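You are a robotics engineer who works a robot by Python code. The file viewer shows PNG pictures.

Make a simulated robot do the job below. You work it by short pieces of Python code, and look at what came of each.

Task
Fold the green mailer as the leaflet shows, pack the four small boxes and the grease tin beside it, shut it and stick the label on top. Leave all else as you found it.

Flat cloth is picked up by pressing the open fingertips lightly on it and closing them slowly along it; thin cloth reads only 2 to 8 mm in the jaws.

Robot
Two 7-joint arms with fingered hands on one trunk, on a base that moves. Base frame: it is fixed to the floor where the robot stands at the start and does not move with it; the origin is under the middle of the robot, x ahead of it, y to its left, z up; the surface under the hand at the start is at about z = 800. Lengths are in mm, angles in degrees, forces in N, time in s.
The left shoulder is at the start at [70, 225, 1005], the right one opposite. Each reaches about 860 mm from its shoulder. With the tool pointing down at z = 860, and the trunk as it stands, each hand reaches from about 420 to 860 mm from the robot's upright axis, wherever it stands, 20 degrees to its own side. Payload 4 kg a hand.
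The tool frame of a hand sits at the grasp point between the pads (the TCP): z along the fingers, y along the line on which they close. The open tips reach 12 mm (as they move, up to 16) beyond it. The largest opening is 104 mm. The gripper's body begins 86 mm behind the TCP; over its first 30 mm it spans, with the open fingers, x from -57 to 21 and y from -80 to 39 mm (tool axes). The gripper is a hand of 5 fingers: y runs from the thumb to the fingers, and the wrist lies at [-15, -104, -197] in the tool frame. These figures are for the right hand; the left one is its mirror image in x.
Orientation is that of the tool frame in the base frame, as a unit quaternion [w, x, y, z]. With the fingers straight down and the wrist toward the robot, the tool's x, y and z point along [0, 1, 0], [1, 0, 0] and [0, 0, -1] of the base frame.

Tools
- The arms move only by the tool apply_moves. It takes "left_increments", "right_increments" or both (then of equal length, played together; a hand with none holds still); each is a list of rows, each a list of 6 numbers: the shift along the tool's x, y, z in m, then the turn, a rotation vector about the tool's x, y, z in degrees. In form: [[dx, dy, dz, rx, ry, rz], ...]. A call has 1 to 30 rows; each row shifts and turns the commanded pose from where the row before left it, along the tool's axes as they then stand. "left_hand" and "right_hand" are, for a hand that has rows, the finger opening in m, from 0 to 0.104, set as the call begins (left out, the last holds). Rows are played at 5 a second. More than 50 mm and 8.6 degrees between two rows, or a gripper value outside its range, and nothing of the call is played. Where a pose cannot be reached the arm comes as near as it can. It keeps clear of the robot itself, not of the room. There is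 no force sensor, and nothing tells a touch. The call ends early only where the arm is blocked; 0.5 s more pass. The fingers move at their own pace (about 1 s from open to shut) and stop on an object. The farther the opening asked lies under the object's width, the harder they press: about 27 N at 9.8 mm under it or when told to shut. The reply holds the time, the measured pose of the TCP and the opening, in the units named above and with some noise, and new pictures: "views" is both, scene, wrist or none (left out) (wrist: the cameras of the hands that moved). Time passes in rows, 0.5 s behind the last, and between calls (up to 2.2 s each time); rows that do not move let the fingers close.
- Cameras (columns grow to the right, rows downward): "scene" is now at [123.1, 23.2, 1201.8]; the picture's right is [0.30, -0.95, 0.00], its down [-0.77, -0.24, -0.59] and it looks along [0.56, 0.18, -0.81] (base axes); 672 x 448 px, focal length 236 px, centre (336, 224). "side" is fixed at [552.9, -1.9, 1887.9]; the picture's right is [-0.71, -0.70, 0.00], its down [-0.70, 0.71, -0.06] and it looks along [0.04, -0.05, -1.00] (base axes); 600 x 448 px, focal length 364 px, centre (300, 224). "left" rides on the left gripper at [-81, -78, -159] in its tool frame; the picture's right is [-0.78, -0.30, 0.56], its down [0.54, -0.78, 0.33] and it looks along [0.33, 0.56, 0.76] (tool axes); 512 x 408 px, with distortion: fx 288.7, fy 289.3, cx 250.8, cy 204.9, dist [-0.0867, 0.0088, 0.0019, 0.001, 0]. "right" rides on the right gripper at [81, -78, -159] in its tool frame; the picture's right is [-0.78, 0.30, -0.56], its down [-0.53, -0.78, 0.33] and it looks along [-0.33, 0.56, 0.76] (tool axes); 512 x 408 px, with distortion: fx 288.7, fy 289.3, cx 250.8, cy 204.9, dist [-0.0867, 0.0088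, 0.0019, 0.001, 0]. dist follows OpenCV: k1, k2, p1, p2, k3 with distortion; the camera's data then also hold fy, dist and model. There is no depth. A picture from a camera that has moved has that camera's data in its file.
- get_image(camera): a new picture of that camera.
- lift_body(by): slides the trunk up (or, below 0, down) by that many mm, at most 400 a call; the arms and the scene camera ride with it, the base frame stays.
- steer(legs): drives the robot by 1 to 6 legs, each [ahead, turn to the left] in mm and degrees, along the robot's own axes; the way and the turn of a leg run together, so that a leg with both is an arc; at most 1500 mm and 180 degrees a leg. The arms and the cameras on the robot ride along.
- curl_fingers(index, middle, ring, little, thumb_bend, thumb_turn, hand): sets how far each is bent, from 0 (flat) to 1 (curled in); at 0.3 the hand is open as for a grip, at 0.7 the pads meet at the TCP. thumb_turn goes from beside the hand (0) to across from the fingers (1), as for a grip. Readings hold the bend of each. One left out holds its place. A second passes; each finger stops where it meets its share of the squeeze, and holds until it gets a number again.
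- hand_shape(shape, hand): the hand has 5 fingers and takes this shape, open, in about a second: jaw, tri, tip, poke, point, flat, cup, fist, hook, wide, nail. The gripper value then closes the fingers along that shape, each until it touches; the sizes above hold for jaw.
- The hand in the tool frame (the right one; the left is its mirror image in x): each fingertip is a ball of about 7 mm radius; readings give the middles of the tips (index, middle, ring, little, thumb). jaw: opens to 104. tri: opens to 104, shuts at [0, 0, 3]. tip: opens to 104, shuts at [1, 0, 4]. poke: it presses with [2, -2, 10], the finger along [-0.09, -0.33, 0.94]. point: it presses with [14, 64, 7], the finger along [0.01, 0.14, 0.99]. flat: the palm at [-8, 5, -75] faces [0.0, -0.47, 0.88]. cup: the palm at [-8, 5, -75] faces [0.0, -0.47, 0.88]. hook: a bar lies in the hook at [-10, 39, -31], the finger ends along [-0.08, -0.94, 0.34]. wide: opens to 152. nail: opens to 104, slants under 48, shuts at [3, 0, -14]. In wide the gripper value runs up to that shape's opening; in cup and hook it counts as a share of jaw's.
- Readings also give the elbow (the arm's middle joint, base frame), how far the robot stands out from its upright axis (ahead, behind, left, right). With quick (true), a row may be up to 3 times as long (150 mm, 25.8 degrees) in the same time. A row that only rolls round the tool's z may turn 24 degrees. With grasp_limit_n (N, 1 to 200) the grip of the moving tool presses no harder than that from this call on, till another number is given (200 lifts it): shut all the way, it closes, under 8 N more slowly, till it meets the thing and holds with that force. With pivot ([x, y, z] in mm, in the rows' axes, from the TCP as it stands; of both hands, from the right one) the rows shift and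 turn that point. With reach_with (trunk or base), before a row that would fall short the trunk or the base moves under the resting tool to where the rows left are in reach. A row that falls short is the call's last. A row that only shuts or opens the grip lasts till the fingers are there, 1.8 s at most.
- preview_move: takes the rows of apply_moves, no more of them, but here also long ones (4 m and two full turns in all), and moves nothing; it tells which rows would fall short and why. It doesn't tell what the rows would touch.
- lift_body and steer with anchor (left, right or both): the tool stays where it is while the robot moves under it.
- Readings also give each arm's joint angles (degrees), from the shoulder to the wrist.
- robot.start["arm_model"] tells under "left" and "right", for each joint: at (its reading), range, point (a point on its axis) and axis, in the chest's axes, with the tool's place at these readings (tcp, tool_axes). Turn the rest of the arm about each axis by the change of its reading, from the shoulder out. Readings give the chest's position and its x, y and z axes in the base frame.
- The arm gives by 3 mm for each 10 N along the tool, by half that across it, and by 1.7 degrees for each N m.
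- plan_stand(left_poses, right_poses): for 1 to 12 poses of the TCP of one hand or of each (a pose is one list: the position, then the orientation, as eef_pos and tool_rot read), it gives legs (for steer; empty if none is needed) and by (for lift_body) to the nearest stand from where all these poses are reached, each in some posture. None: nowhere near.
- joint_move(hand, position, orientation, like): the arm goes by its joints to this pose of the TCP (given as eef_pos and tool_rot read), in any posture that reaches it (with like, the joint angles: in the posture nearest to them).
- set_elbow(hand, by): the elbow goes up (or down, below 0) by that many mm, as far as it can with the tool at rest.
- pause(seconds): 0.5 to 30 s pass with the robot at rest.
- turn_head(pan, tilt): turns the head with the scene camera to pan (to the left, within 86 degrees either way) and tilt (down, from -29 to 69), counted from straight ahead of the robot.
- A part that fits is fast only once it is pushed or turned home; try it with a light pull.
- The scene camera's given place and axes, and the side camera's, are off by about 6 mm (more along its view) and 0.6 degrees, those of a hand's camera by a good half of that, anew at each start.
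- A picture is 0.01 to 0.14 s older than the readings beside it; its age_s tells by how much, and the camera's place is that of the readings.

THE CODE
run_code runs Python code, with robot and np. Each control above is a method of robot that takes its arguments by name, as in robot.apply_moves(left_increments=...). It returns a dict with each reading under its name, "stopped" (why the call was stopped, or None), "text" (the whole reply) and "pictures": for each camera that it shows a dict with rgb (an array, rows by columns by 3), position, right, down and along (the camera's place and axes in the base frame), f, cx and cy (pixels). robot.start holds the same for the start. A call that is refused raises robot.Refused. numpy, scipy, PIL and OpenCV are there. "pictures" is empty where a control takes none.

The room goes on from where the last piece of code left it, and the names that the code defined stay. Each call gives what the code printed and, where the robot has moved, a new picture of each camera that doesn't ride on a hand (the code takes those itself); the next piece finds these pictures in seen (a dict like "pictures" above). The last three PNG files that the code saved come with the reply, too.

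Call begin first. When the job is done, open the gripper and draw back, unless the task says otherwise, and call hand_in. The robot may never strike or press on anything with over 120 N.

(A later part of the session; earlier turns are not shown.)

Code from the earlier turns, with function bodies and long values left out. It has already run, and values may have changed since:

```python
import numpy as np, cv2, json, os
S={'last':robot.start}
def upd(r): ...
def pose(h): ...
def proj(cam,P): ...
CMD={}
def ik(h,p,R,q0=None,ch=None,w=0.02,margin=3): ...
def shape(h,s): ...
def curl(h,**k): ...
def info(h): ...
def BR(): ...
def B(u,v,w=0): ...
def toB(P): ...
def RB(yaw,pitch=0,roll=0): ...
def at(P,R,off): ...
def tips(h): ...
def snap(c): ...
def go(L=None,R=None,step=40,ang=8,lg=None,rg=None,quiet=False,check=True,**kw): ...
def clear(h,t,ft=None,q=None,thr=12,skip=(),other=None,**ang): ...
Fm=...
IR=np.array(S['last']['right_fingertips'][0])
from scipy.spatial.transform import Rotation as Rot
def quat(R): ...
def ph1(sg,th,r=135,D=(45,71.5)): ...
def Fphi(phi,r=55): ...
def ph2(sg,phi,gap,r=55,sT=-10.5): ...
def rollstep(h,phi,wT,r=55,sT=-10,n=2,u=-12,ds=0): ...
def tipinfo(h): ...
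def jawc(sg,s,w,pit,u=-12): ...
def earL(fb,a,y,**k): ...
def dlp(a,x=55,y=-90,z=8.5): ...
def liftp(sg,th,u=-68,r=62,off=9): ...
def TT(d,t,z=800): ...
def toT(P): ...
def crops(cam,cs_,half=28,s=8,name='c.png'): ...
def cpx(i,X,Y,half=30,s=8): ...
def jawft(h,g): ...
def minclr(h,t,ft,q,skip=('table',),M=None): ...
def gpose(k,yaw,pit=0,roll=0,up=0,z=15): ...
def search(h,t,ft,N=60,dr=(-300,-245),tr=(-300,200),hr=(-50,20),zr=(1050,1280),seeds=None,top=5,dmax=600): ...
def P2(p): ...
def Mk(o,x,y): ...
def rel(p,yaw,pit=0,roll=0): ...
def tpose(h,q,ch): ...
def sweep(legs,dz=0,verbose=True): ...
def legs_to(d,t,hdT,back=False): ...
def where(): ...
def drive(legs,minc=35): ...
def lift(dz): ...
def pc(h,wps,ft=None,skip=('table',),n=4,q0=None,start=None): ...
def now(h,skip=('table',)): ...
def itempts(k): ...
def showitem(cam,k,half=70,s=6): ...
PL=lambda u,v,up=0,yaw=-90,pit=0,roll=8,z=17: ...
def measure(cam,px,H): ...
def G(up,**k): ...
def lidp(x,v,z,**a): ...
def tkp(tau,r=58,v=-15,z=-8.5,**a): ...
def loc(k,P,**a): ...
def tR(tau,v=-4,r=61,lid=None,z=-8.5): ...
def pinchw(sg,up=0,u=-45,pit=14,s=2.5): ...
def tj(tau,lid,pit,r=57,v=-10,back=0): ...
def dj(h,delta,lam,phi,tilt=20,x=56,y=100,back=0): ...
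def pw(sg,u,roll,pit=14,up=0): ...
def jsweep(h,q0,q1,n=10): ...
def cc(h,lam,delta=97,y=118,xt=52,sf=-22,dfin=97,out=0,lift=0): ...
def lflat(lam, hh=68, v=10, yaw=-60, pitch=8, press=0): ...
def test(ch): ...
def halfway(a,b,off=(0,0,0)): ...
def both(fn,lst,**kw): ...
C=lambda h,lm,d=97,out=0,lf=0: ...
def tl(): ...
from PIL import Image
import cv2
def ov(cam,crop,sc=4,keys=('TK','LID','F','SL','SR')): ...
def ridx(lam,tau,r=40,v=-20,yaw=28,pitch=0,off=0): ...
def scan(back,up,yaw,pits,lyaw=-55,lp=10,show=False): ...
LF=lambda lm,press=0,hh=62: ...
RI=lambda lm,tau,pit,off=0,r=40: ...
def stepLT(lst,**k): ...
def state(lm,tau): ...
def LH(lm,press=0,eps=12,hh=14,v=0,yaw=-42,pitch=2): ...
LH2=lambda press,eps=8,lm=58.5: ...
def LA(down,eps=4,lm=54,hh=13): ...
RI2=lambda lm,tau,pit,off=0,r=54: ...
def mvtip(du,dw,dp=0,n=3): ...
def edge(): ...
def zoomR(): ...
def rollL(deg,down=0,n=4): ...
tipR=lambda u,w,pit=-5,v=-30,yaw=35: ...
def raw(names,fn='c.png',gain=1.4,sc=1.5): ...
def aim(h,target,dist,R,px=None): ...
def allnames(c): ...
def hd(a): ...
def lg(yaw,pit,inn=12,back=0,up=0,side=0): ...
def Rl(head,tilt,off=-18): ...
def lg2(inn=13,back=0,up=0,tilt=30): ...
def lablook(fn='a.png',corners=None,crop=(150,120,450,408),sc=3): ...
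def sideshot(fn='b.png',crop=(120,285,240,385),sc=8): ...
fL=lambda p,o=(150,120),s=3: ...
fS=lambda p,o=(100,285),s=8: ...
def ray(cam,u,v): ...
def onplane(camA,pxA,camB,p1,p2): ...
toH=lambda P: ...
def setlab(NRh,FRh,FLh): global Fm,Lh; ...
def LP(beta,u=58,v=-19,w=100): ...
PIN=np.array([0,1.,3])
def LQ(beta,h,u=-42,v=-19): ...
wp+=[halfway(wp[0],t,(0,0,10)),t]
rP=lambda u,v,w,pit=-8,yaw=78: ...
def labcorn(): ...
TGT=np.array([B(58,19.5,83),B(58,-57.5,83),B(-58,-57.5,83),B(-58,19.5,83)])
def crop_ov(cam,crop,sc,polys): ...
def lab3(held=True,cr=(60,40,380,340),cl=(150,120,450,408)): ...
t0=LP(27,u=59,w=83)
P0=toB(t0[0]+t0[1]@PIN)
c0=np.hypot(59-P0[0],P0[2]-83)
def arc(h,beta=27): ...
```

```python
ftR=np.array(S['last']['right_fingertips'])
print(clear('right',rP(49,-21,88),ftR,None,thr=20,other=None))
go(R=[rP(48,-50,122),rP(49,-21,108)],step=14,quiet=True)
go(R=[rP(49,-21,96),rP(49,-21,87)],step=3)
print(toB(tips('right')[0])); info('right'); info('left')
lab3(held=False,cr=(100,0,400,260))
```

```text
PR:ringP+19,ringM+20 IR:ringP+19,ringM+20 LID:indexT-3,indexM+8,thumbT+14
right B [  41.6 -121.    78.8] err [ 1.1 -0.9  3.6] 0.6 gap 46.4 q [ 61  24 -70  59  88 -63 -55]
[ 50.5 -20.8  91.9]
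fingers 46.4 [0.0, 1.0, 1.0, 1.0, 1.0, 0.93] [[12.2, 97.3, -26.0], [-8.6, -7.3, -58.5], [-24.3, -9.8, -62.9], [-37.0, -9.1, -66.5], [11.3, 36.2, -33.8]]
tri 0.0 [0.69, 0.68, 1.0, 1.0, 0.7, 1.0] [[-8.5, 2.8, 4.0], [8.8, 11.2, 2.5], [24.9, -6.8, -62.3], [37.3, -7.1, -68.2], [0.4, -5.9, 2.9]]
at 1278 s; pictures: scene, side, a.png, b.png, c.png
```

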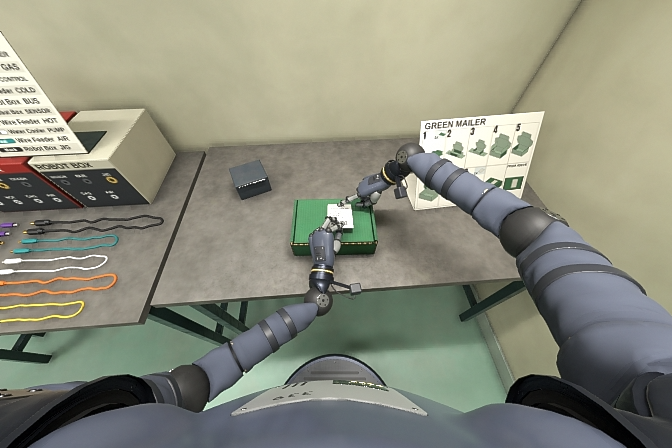

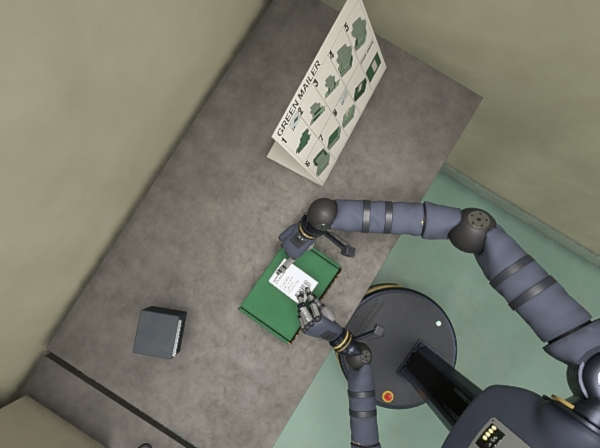

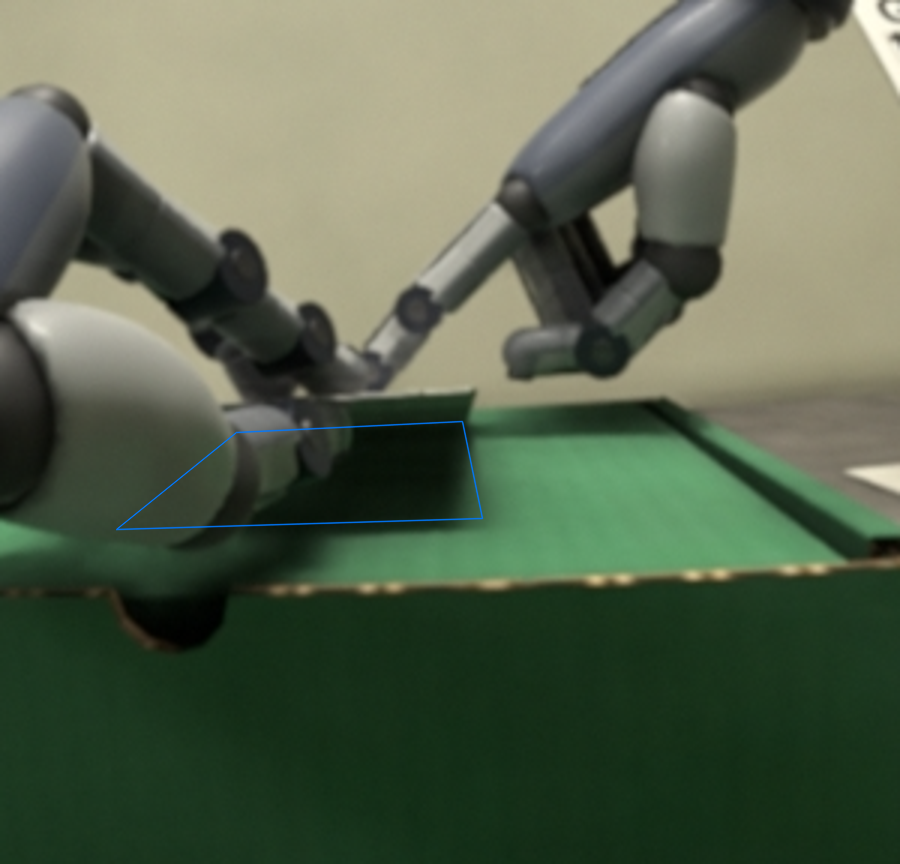

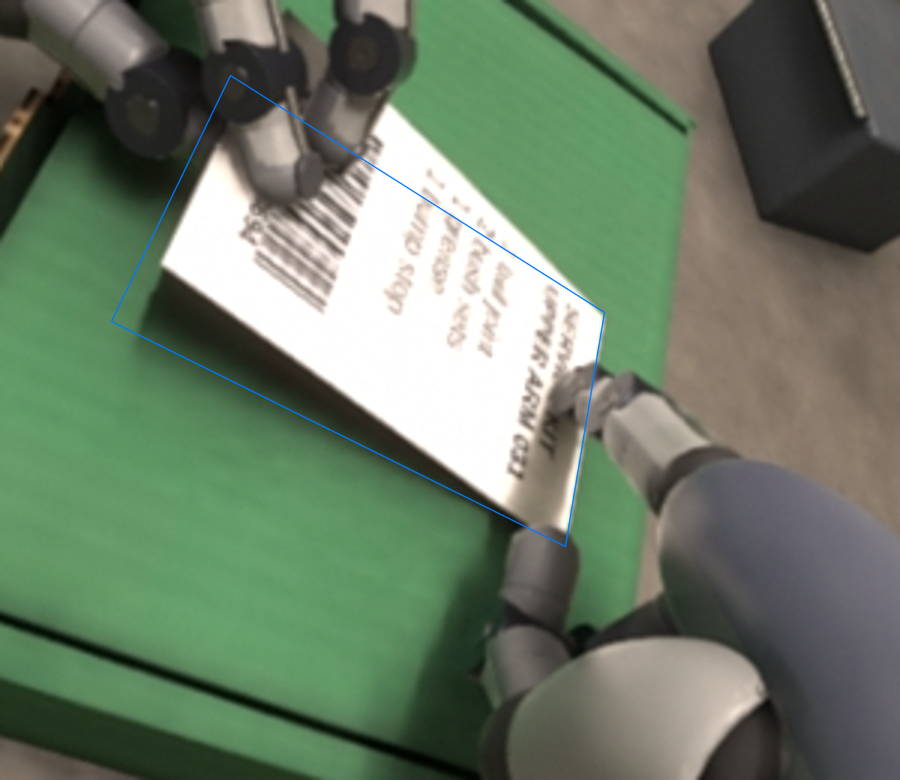

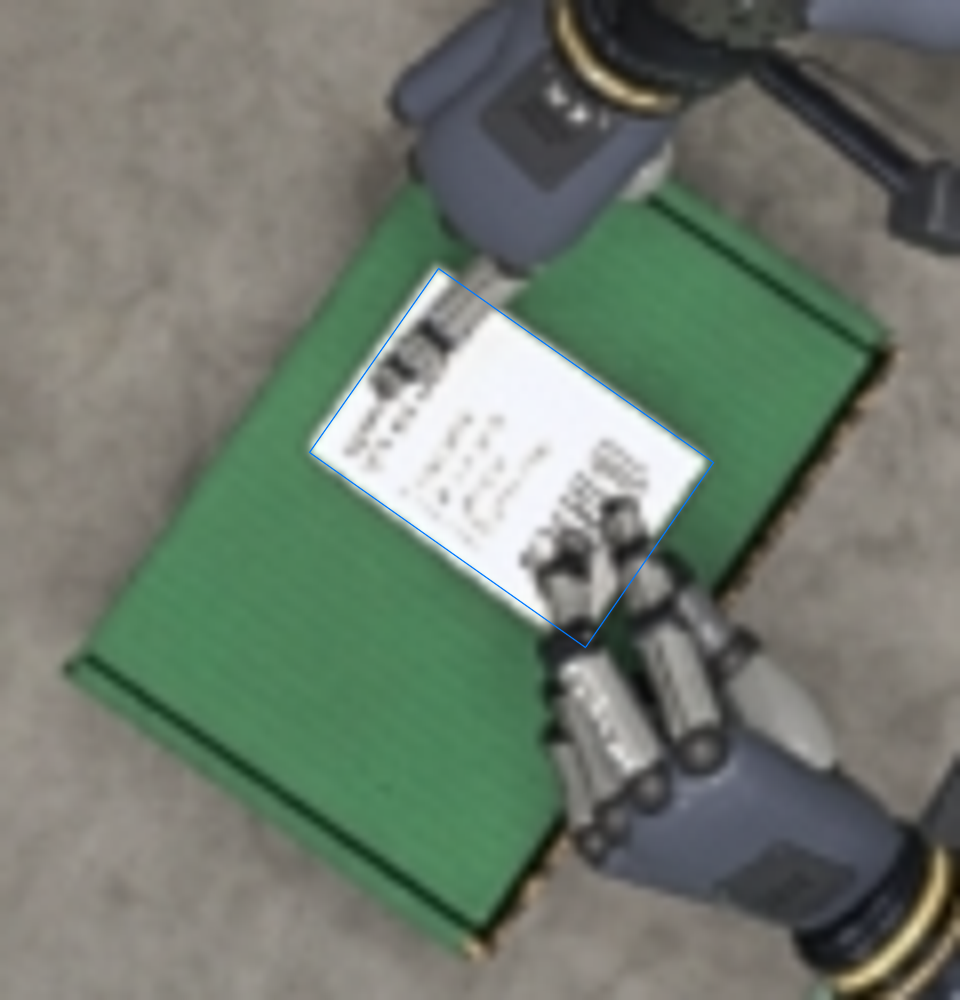

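```python
curl('left',index=0.55,middle=0.55); info('left')
pL,RL=CMD['left']
go(L=[(pL+BR()@np.array([-12,0,-1.]),RL),(pL+BR()@np.array([-30,0,0.]),RL),(pL+BR()@np.array([-48,0,6.]),RL)],step=4)
print(toB(tips('right')[0])); info('left')
lab3(held=False,cr=(100,0,400,260))
```

```text
fingers 2.9 [0.64, 0.63, 1.0, 1.0, 0.7, 1.0] [[-8.8, 7.8, 5.6], [9.0, 17.0, 3.2], [24.9, -6.8, -62.3], [36.0, -6.6, -67.9], [0.8, -6.4, 3.1]]
left B [-89.4 -19.3 114. ] err [-0.3 -2.6 -0.2] 0.1 gap 14.7 q [   0   13  -55   91 -105  -52  140]
[ 50.2 -21.5  88.5]
fingers 14.7 [0.57, 0.55, 1.0, 1.0, 0.73, 1.0] [[-6.5, 23.0, 5.3], [11.4, 28.4, 3.9], [24.9, -6.8, -62.3], [36.0, -6.6, -67.9], [1.0, -6.5, 2.9]]
at 1282 s; pictures: scene, side, a.png, b.png, c.png
```

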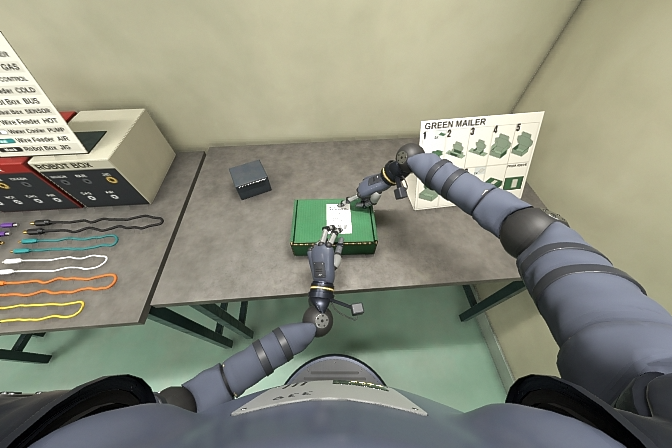

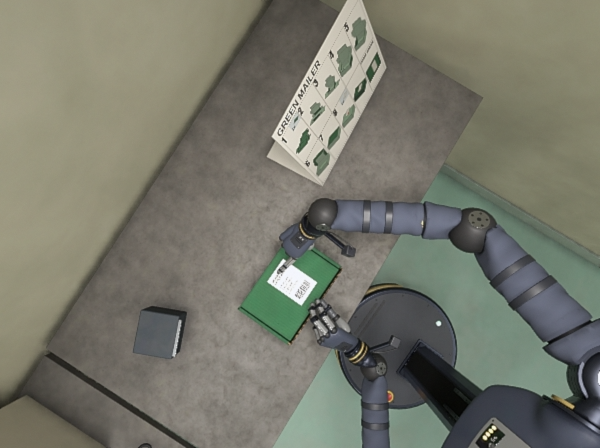

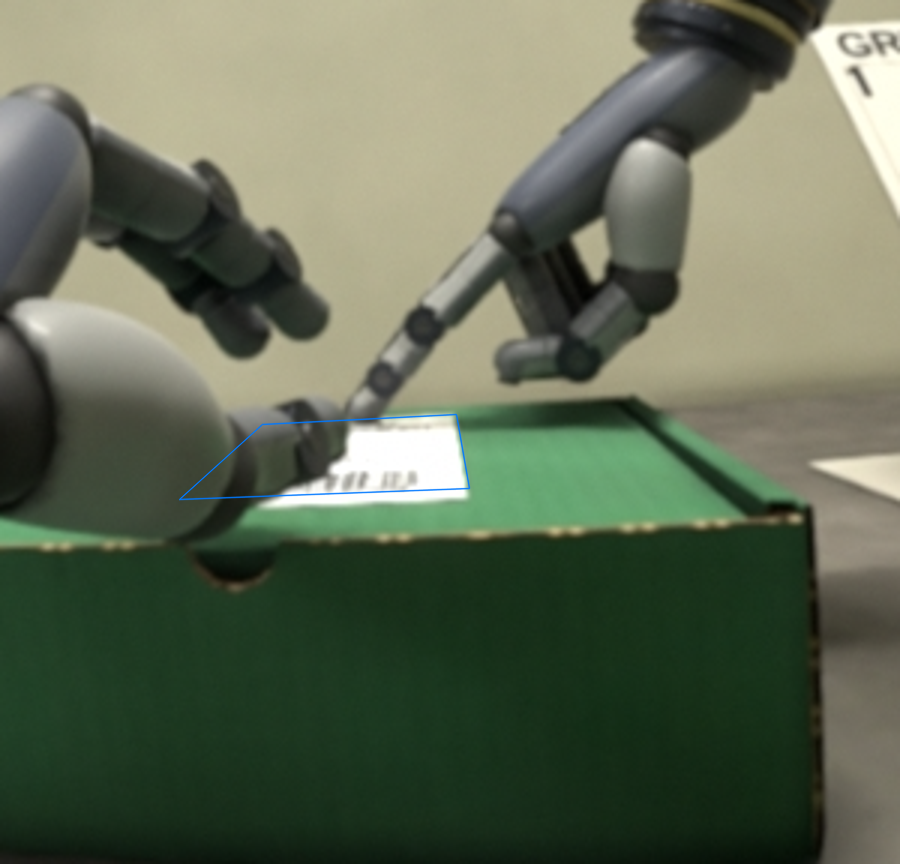

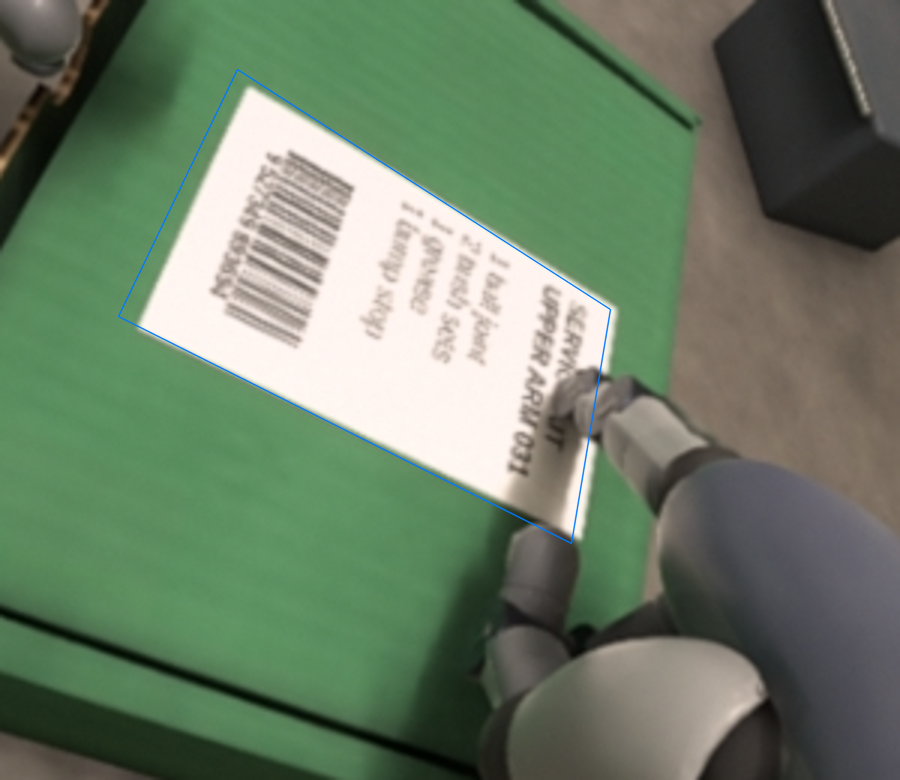

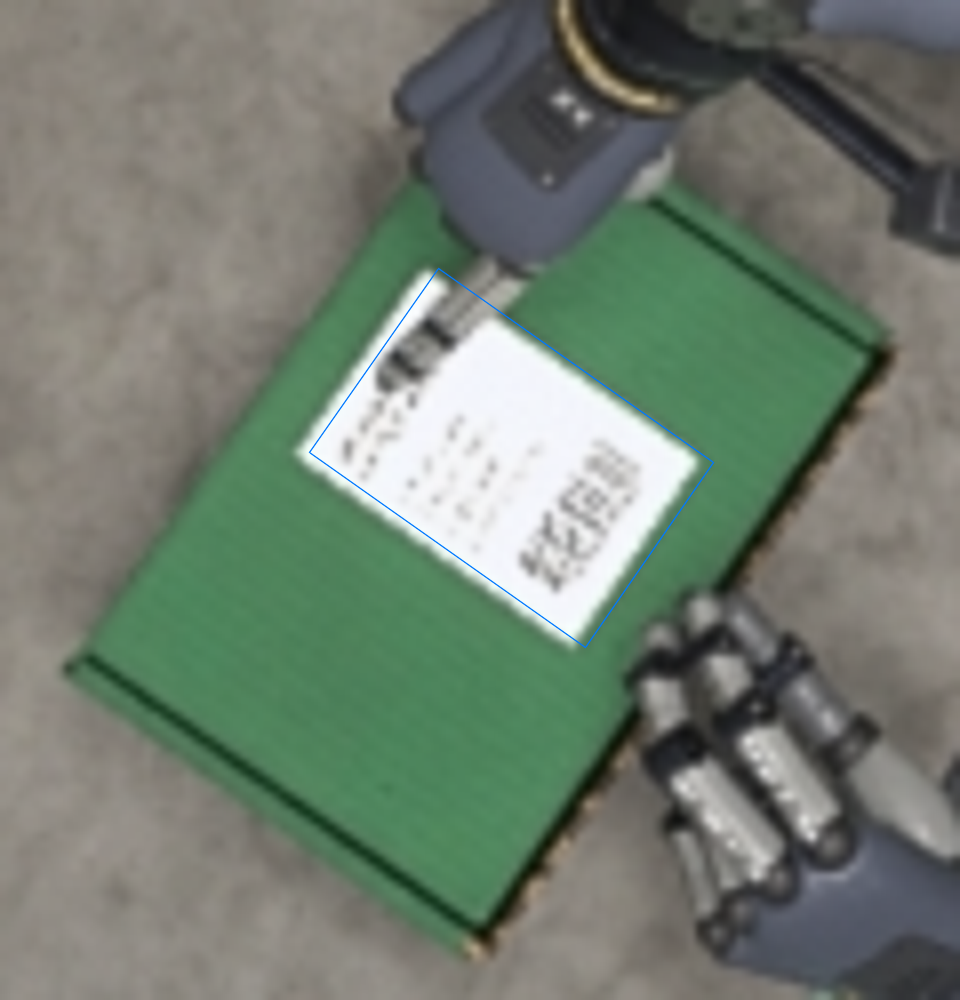

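```python
pL,RL=CMD['left']
lAway=(B(-110,150,150),RB(-30,45))
pc('left',[(pL+BR()@np.array([-15,10,35.]),RL),lAway],skip=())
go(L=[(pL+BR()@np.array([-15,10,35.]),RL),lAway],step=25,ang=7,quiet=True)
def dab(u,v,depth=9,hold_=1.0,first=False):
    w0=83+7-(83-u)*0.028
    if not first: go(R=[rP(u,v,w0+12,pit=-12)],step=16,quiet=True)
    go(R=[rP(u,v,w0+1,pit=-12),rP(u,v,w0-depth,pit=-12)] if not first else [rP(u,v,w0-depth)],step=4,quiet=True)
    upd(robot.pause(seconds=hold_))
    print((u,v),'tip',toB(tips('right')[0]),'err',(pose('right')[0]-CMD['right'][0]).round(1),np.array(S['last']['right_fingertips'][0]))
    go(R=[rP(u,v,w0+12,pit=(-8 if first else -12))],step=8,quiet=True)
dab(49,-21,first=True)
for uv in ((24,-18),(2,-18),(-22,-18),(-44,-18)): dab(*uv)
lab3(held=False,cr=(100,0,400,260),cl=(150,60,500,408))
```

```text
[103. -22. 949.] [  -3   16  -53  102 -102  -50  133] IKerr 0.0 28 F:thumbT
[107. 135. 950.] [  2  59 -48 123 -61 -26 105] IKerr 0.0 57 F:thumbT
(49, -21) tip [ 49.9 -20.5  86.9] err [0.6 2.2 5.6] [ 11.7  95.2 -23.8]
(24, -18) tip [ 23.9 -16.8  87.4] err [-0.3  0.   4. ] [ 12.4  97.  -27.4]
(2, -18) tip [  4.3 -10.2  87.1] err [0.3 0.1 0.3] [ 11.7 102.8 -33.4]
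(-22, -18) tip [-20.6 -10.8  84.7] err [0.1 1.8 2.1] [ 12.3 100.9 -29.7]
(-44, -18) tip [-45.9 -16.1  86.3] err [-1.2  1.5  5.1] [ 12.8  96.2 -26.3]
at 1307 s; pictures: scene, side, a.png, b.png, c.png
```

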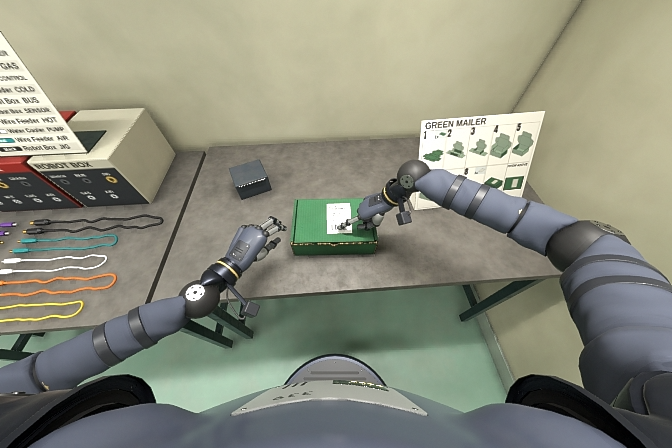

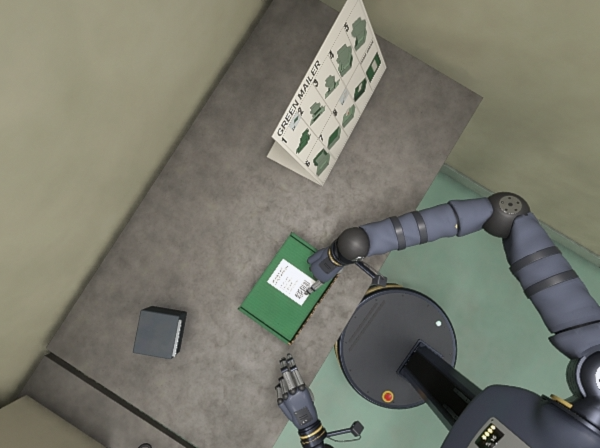

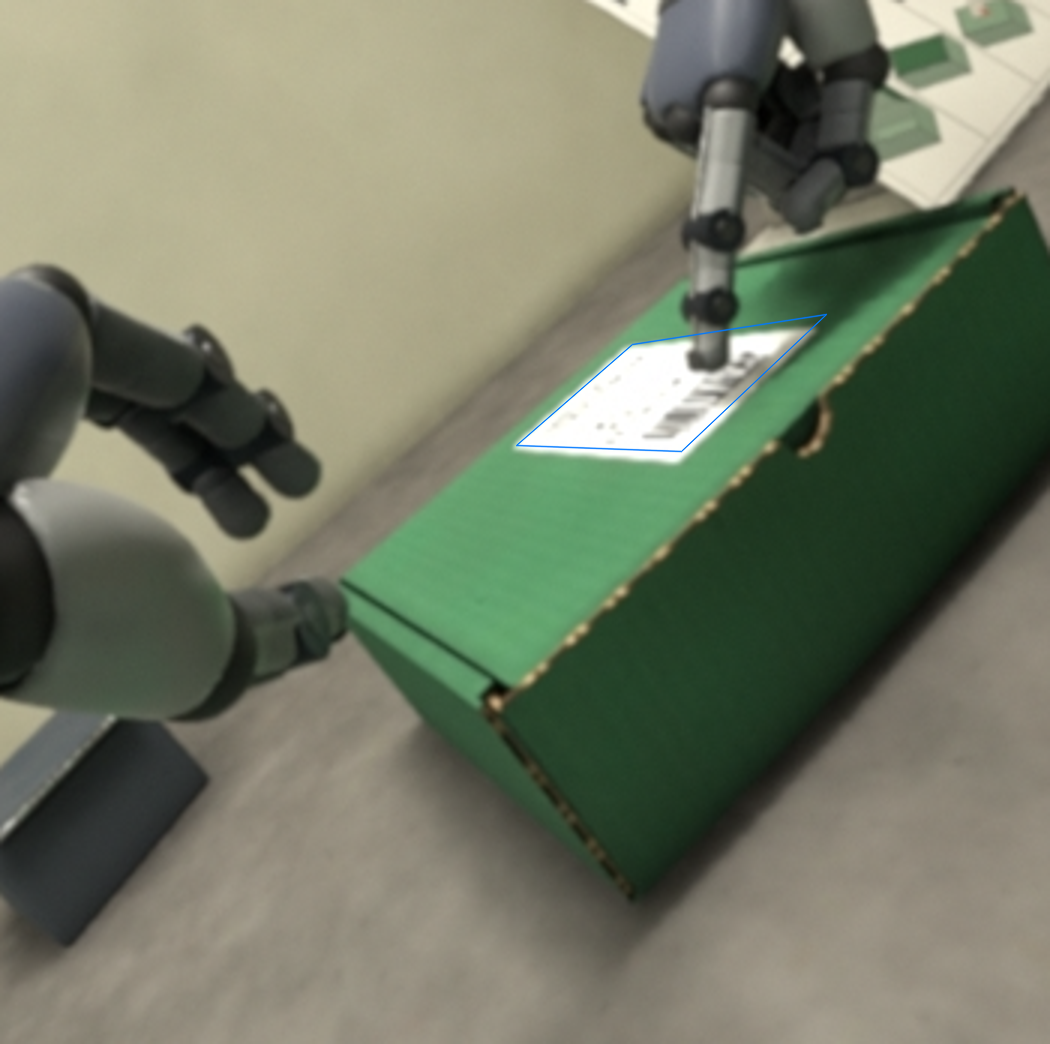

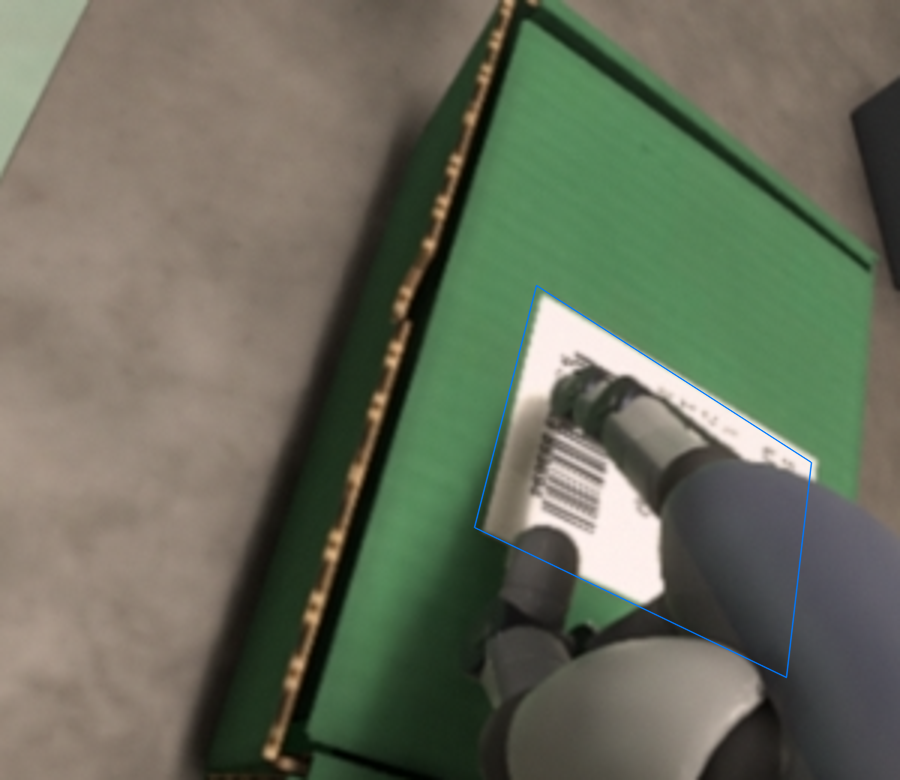

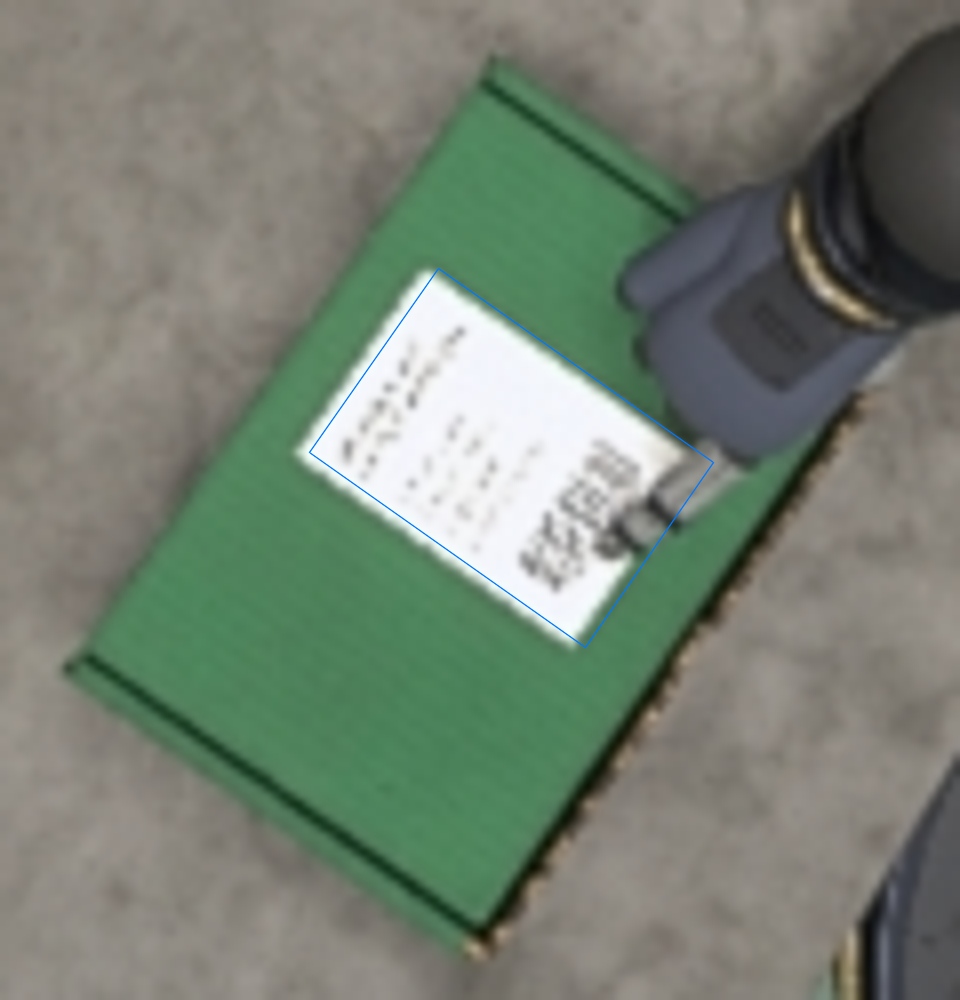

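```python
go(R=[rP(-30,-40,150,pit=-5)],step=20,quiet=True)
shape('right','poke'); info('right')
ftP=np.array(S['last']['right_fingertips']); PK=ftP[0].copy()
pk=lambda u,v,w,yaw=60,pit=16: at(B(u,v,w),RB(yaw,pit),PK)
q=np.array(S['last']['right_joint angles'])
for uv in ((2,-18),(46,8),(46,-44),(-42,8),(-42,-44)):
    t=pk(*uv,84); q,e,_=ik('right',t[0],t[1],q); print(uv,q.round(),round(e,1),clear('right',t,ftP,q,thr=20,other=None))
print(toB(tips('right')[0]))
```

```text
poke 0.0 [0.66, 0.92, 0.92, 0.93, 1.0, 0.93] [[1.3, 7.5, 6.1], [-9.5, -3.6, -44.1], [-24.7, -7.1, -50.4], [-38.6, -7.9, -56.5], [12.1, 0.2, -38.6]]
(2, -18) [ 46.  31. -66.  85.  74. -35. -25.] 0.0 LID:indexT-6,indexM+9
(46, 8) [ 49.  23. -65.  73.  78. -36. -32.] 0.0 LID:indexT-7,indexM+8
(46, -44) [ 48.  29. -62.  74.  85. -38. -40.] 0.0 LID:indexT-7,indexM+8
(-42, 8) [ 37.  30. -59.  95.  59. -39. -16.] 0.0 LID:indexT-6,indexM+9
(-42, -44) [ 36.  37. -58.  96.  68. -38. -23.] 0.0 LID:indexT-6,indexM+9
[ -39.1 -133.1  126. ]
at 1309 s; pictures: scene, side
```

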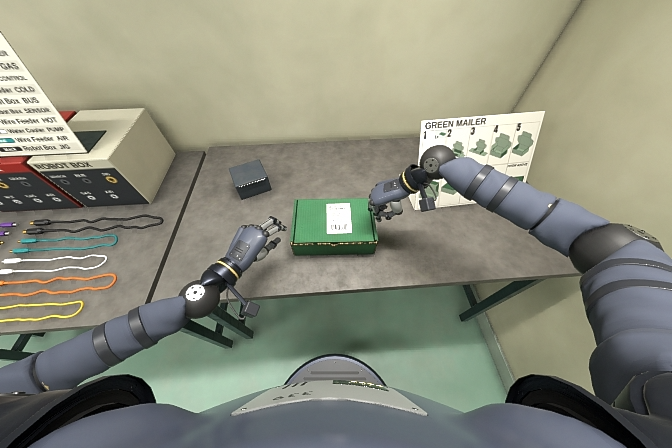

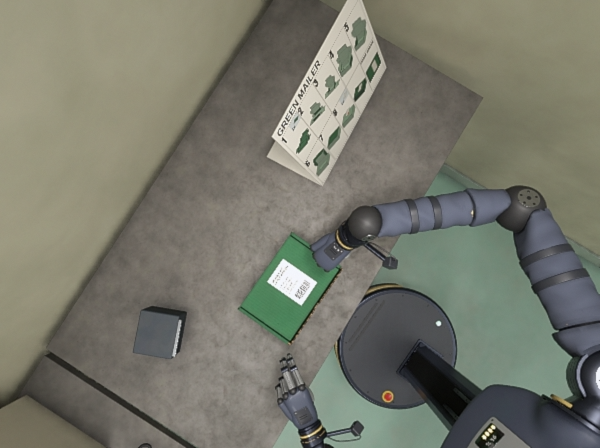

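```python
def poke(u,v,depth=7,hold_=1.0):
    w0=82.5+7-(83-u)*0.028
    go(R=[pk(u,v,w0+12)],step=20,ang=6,quiet=True)
    go(R=[pk(u,v,w0+1),pk(u,v,w0-depth)],step=4,quiet=True)
    upd(robot.pause(seconds=hold_))
    dR=np.degrees(np.linalg.norm(Rot.from_matrix(CMD['right'][1].T@pose('right')[1]).as_rotvec()))
    print((u,v),'w0',round(w0,1),'tip',toB(tips('right')[0]),'err',(pose('right')[0]-CMD['right'][0]).round(1),round(dR,1),np.array(S['last']['right_fingertips'][0]))
    go(R=[pk(u,v,w0+12)],step=8,quiet=True)
go(R=[pk(-15,-70,125)],step=20,ang=6,quiet=True)
poke(2,-18)
lab3(held=False,cr=(100,0,400,300),cl=(150,60,500,408))
```

```text
(2, -18) w0 87.2 tip [ -2.5 -23.3  87.6] err [-0.1  1.   6.8] 0.7 [2.1 0.2 3.4]
at 1316 s; pictures: scene, side, a.png, b.png, c.png
```

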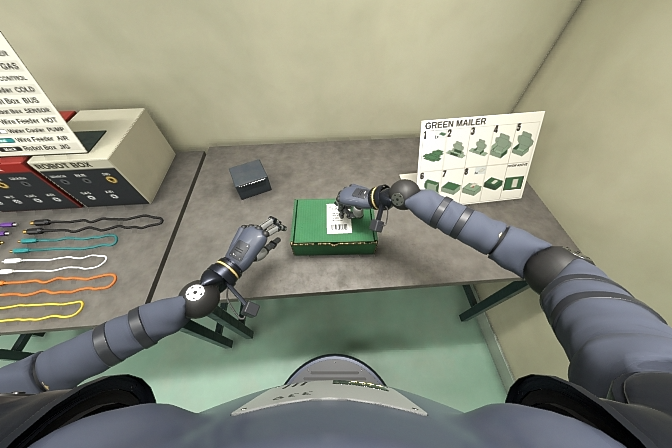

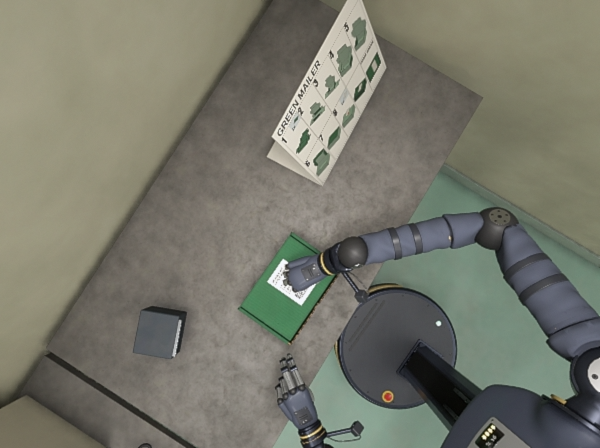

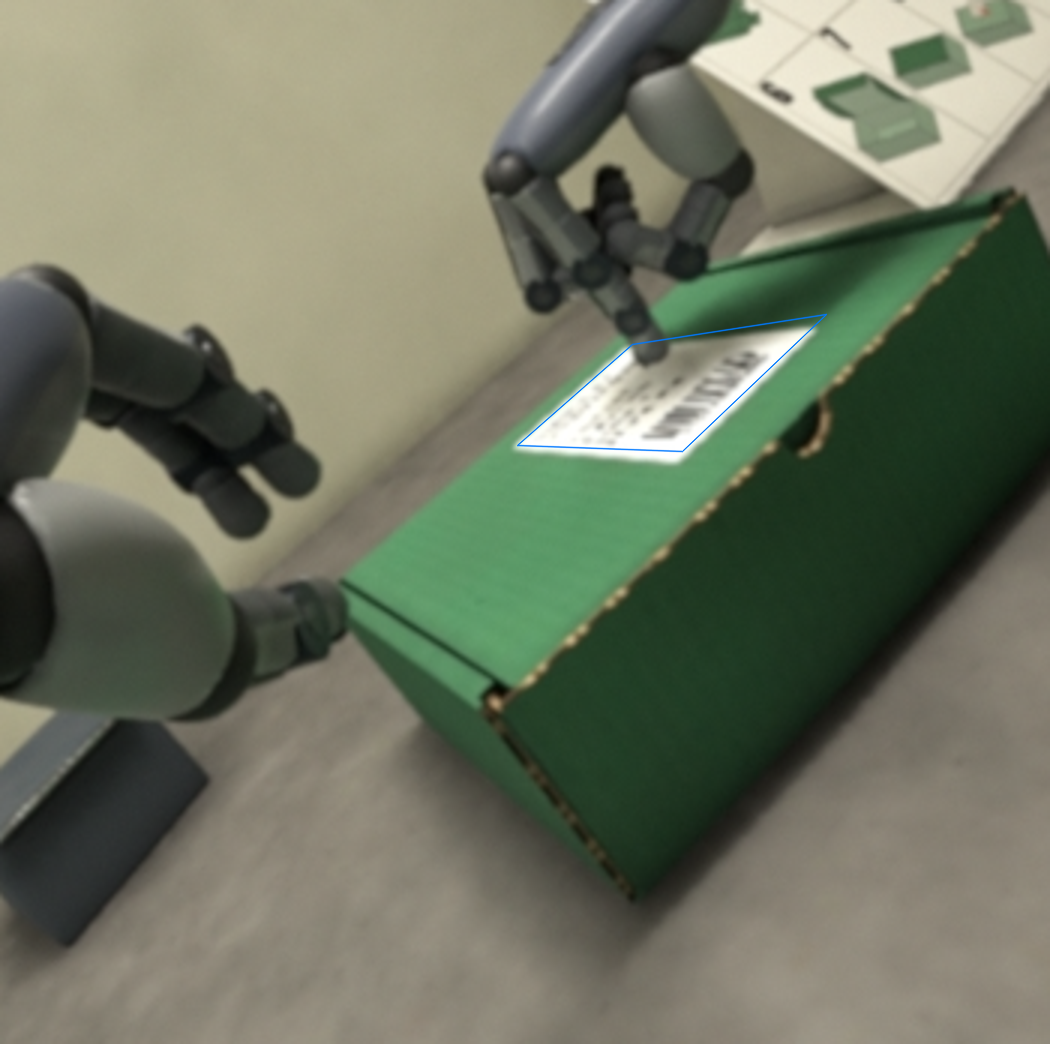

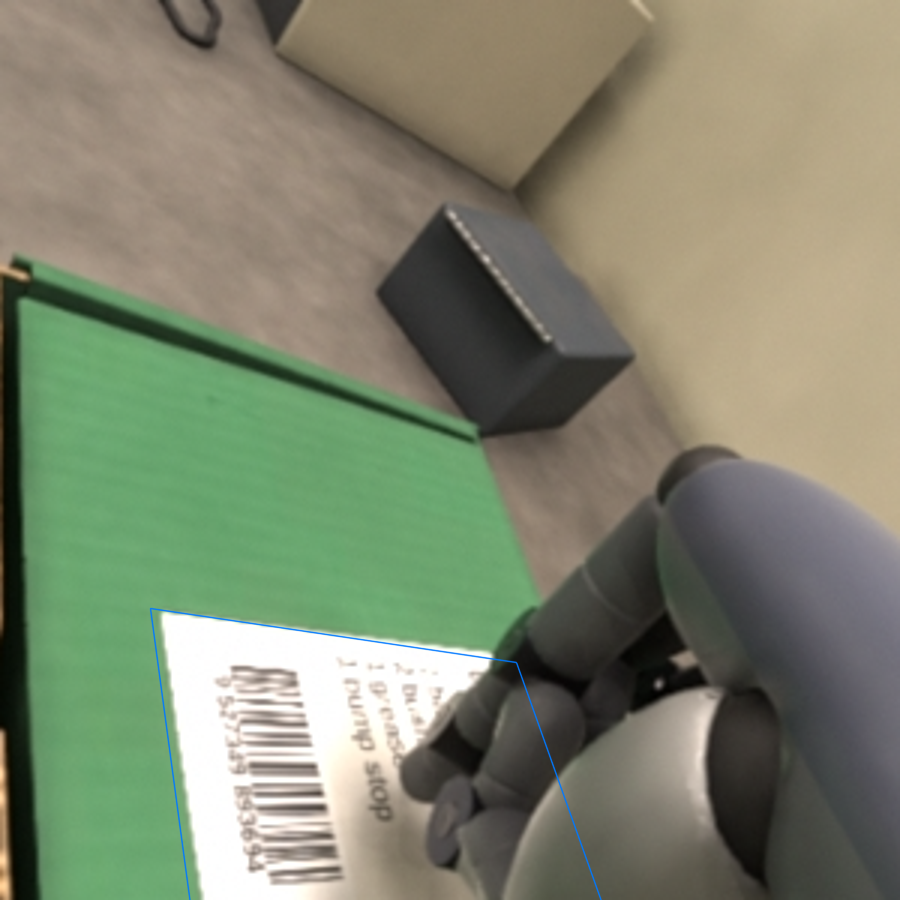

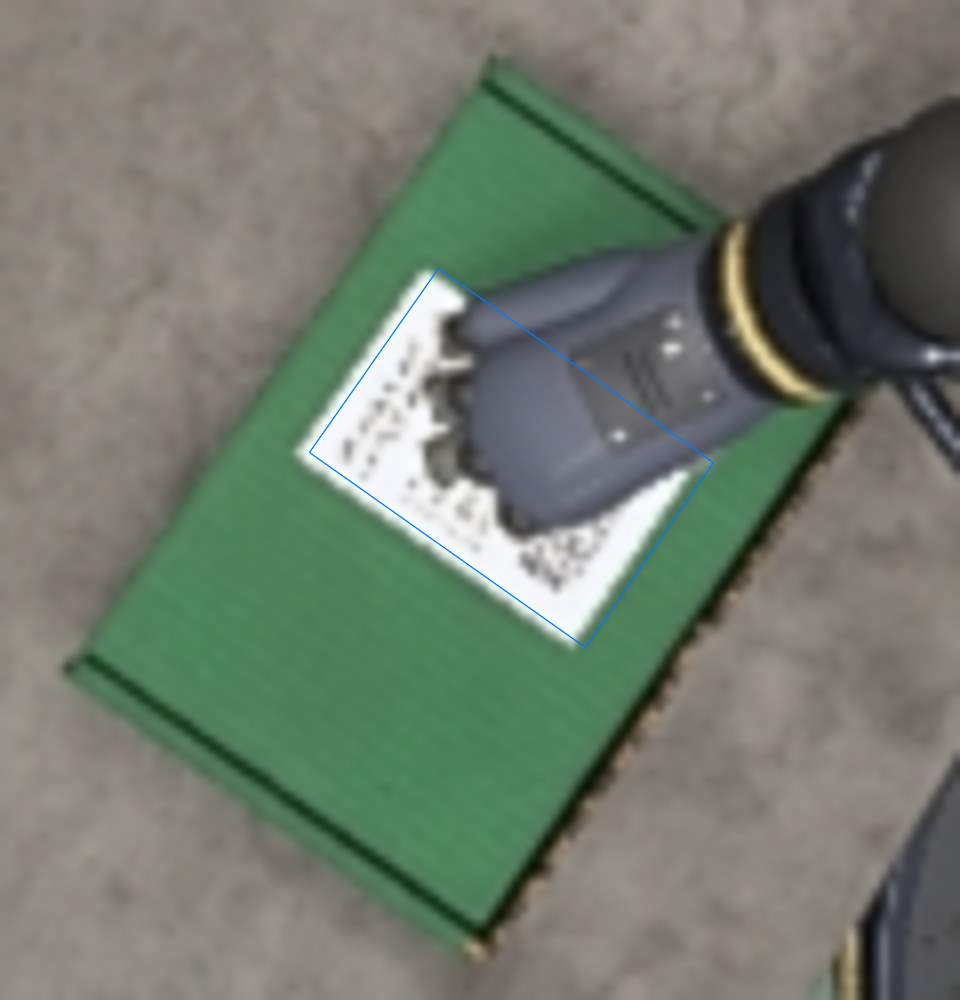

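```python
PK=np.array(S['last']['right_fingertips'][0]); print(PK)
for uv in ((47,8),(47,-43),(3,-43),(-41,-43),(-41,8),(3,8)): poke(*uv,depth=5,hold_=0.8)
go(R=[pk(0,-30,135)],step=20,quiet=True)
lab3(held=False,cr=(100,0,400,300),cl=(150,60,500,408))
```

```text
[ 1.3 -1.1  2. ]
(47, 8) w0 88.5 tip [46.3 10.2 90.1] err [-1.1 -0.4  7.2] 0.6 [2.1 0.9 3.2]
(47, -43) w0 88.5 tip [ 47.6 -39.8  89.8] err [-0.1  1.3  6.9] 0.6 [1.9 0.5 3.1]
(3, -43) w0 87.3 tip [  2.9 -41.   88.2] err [0.3 1.  6.9] 0.5 [ 2.3 -0.8  3.1]
(-41, -43) w0 86.0 tip [-40.2 -42.5  87.3] err [ 0.9 -0.4  6.7] 0.5 [ 1.8 -0.4  2.7]
(-41, 8) w0 86.0 tip [-40.7  11.1  88.2] err [-0.6  1.6  7.6] 0.6 [1.5 0.2 2.9]
(3, 8) w0 87.3 tip [ 4.9 10.  87.3] err [1.6 1.4 6.8] 0.7 [ 1.6 -0.8  3.9]
at 1343 s; pictures: scene, side, a.png, b.png, c.png
```

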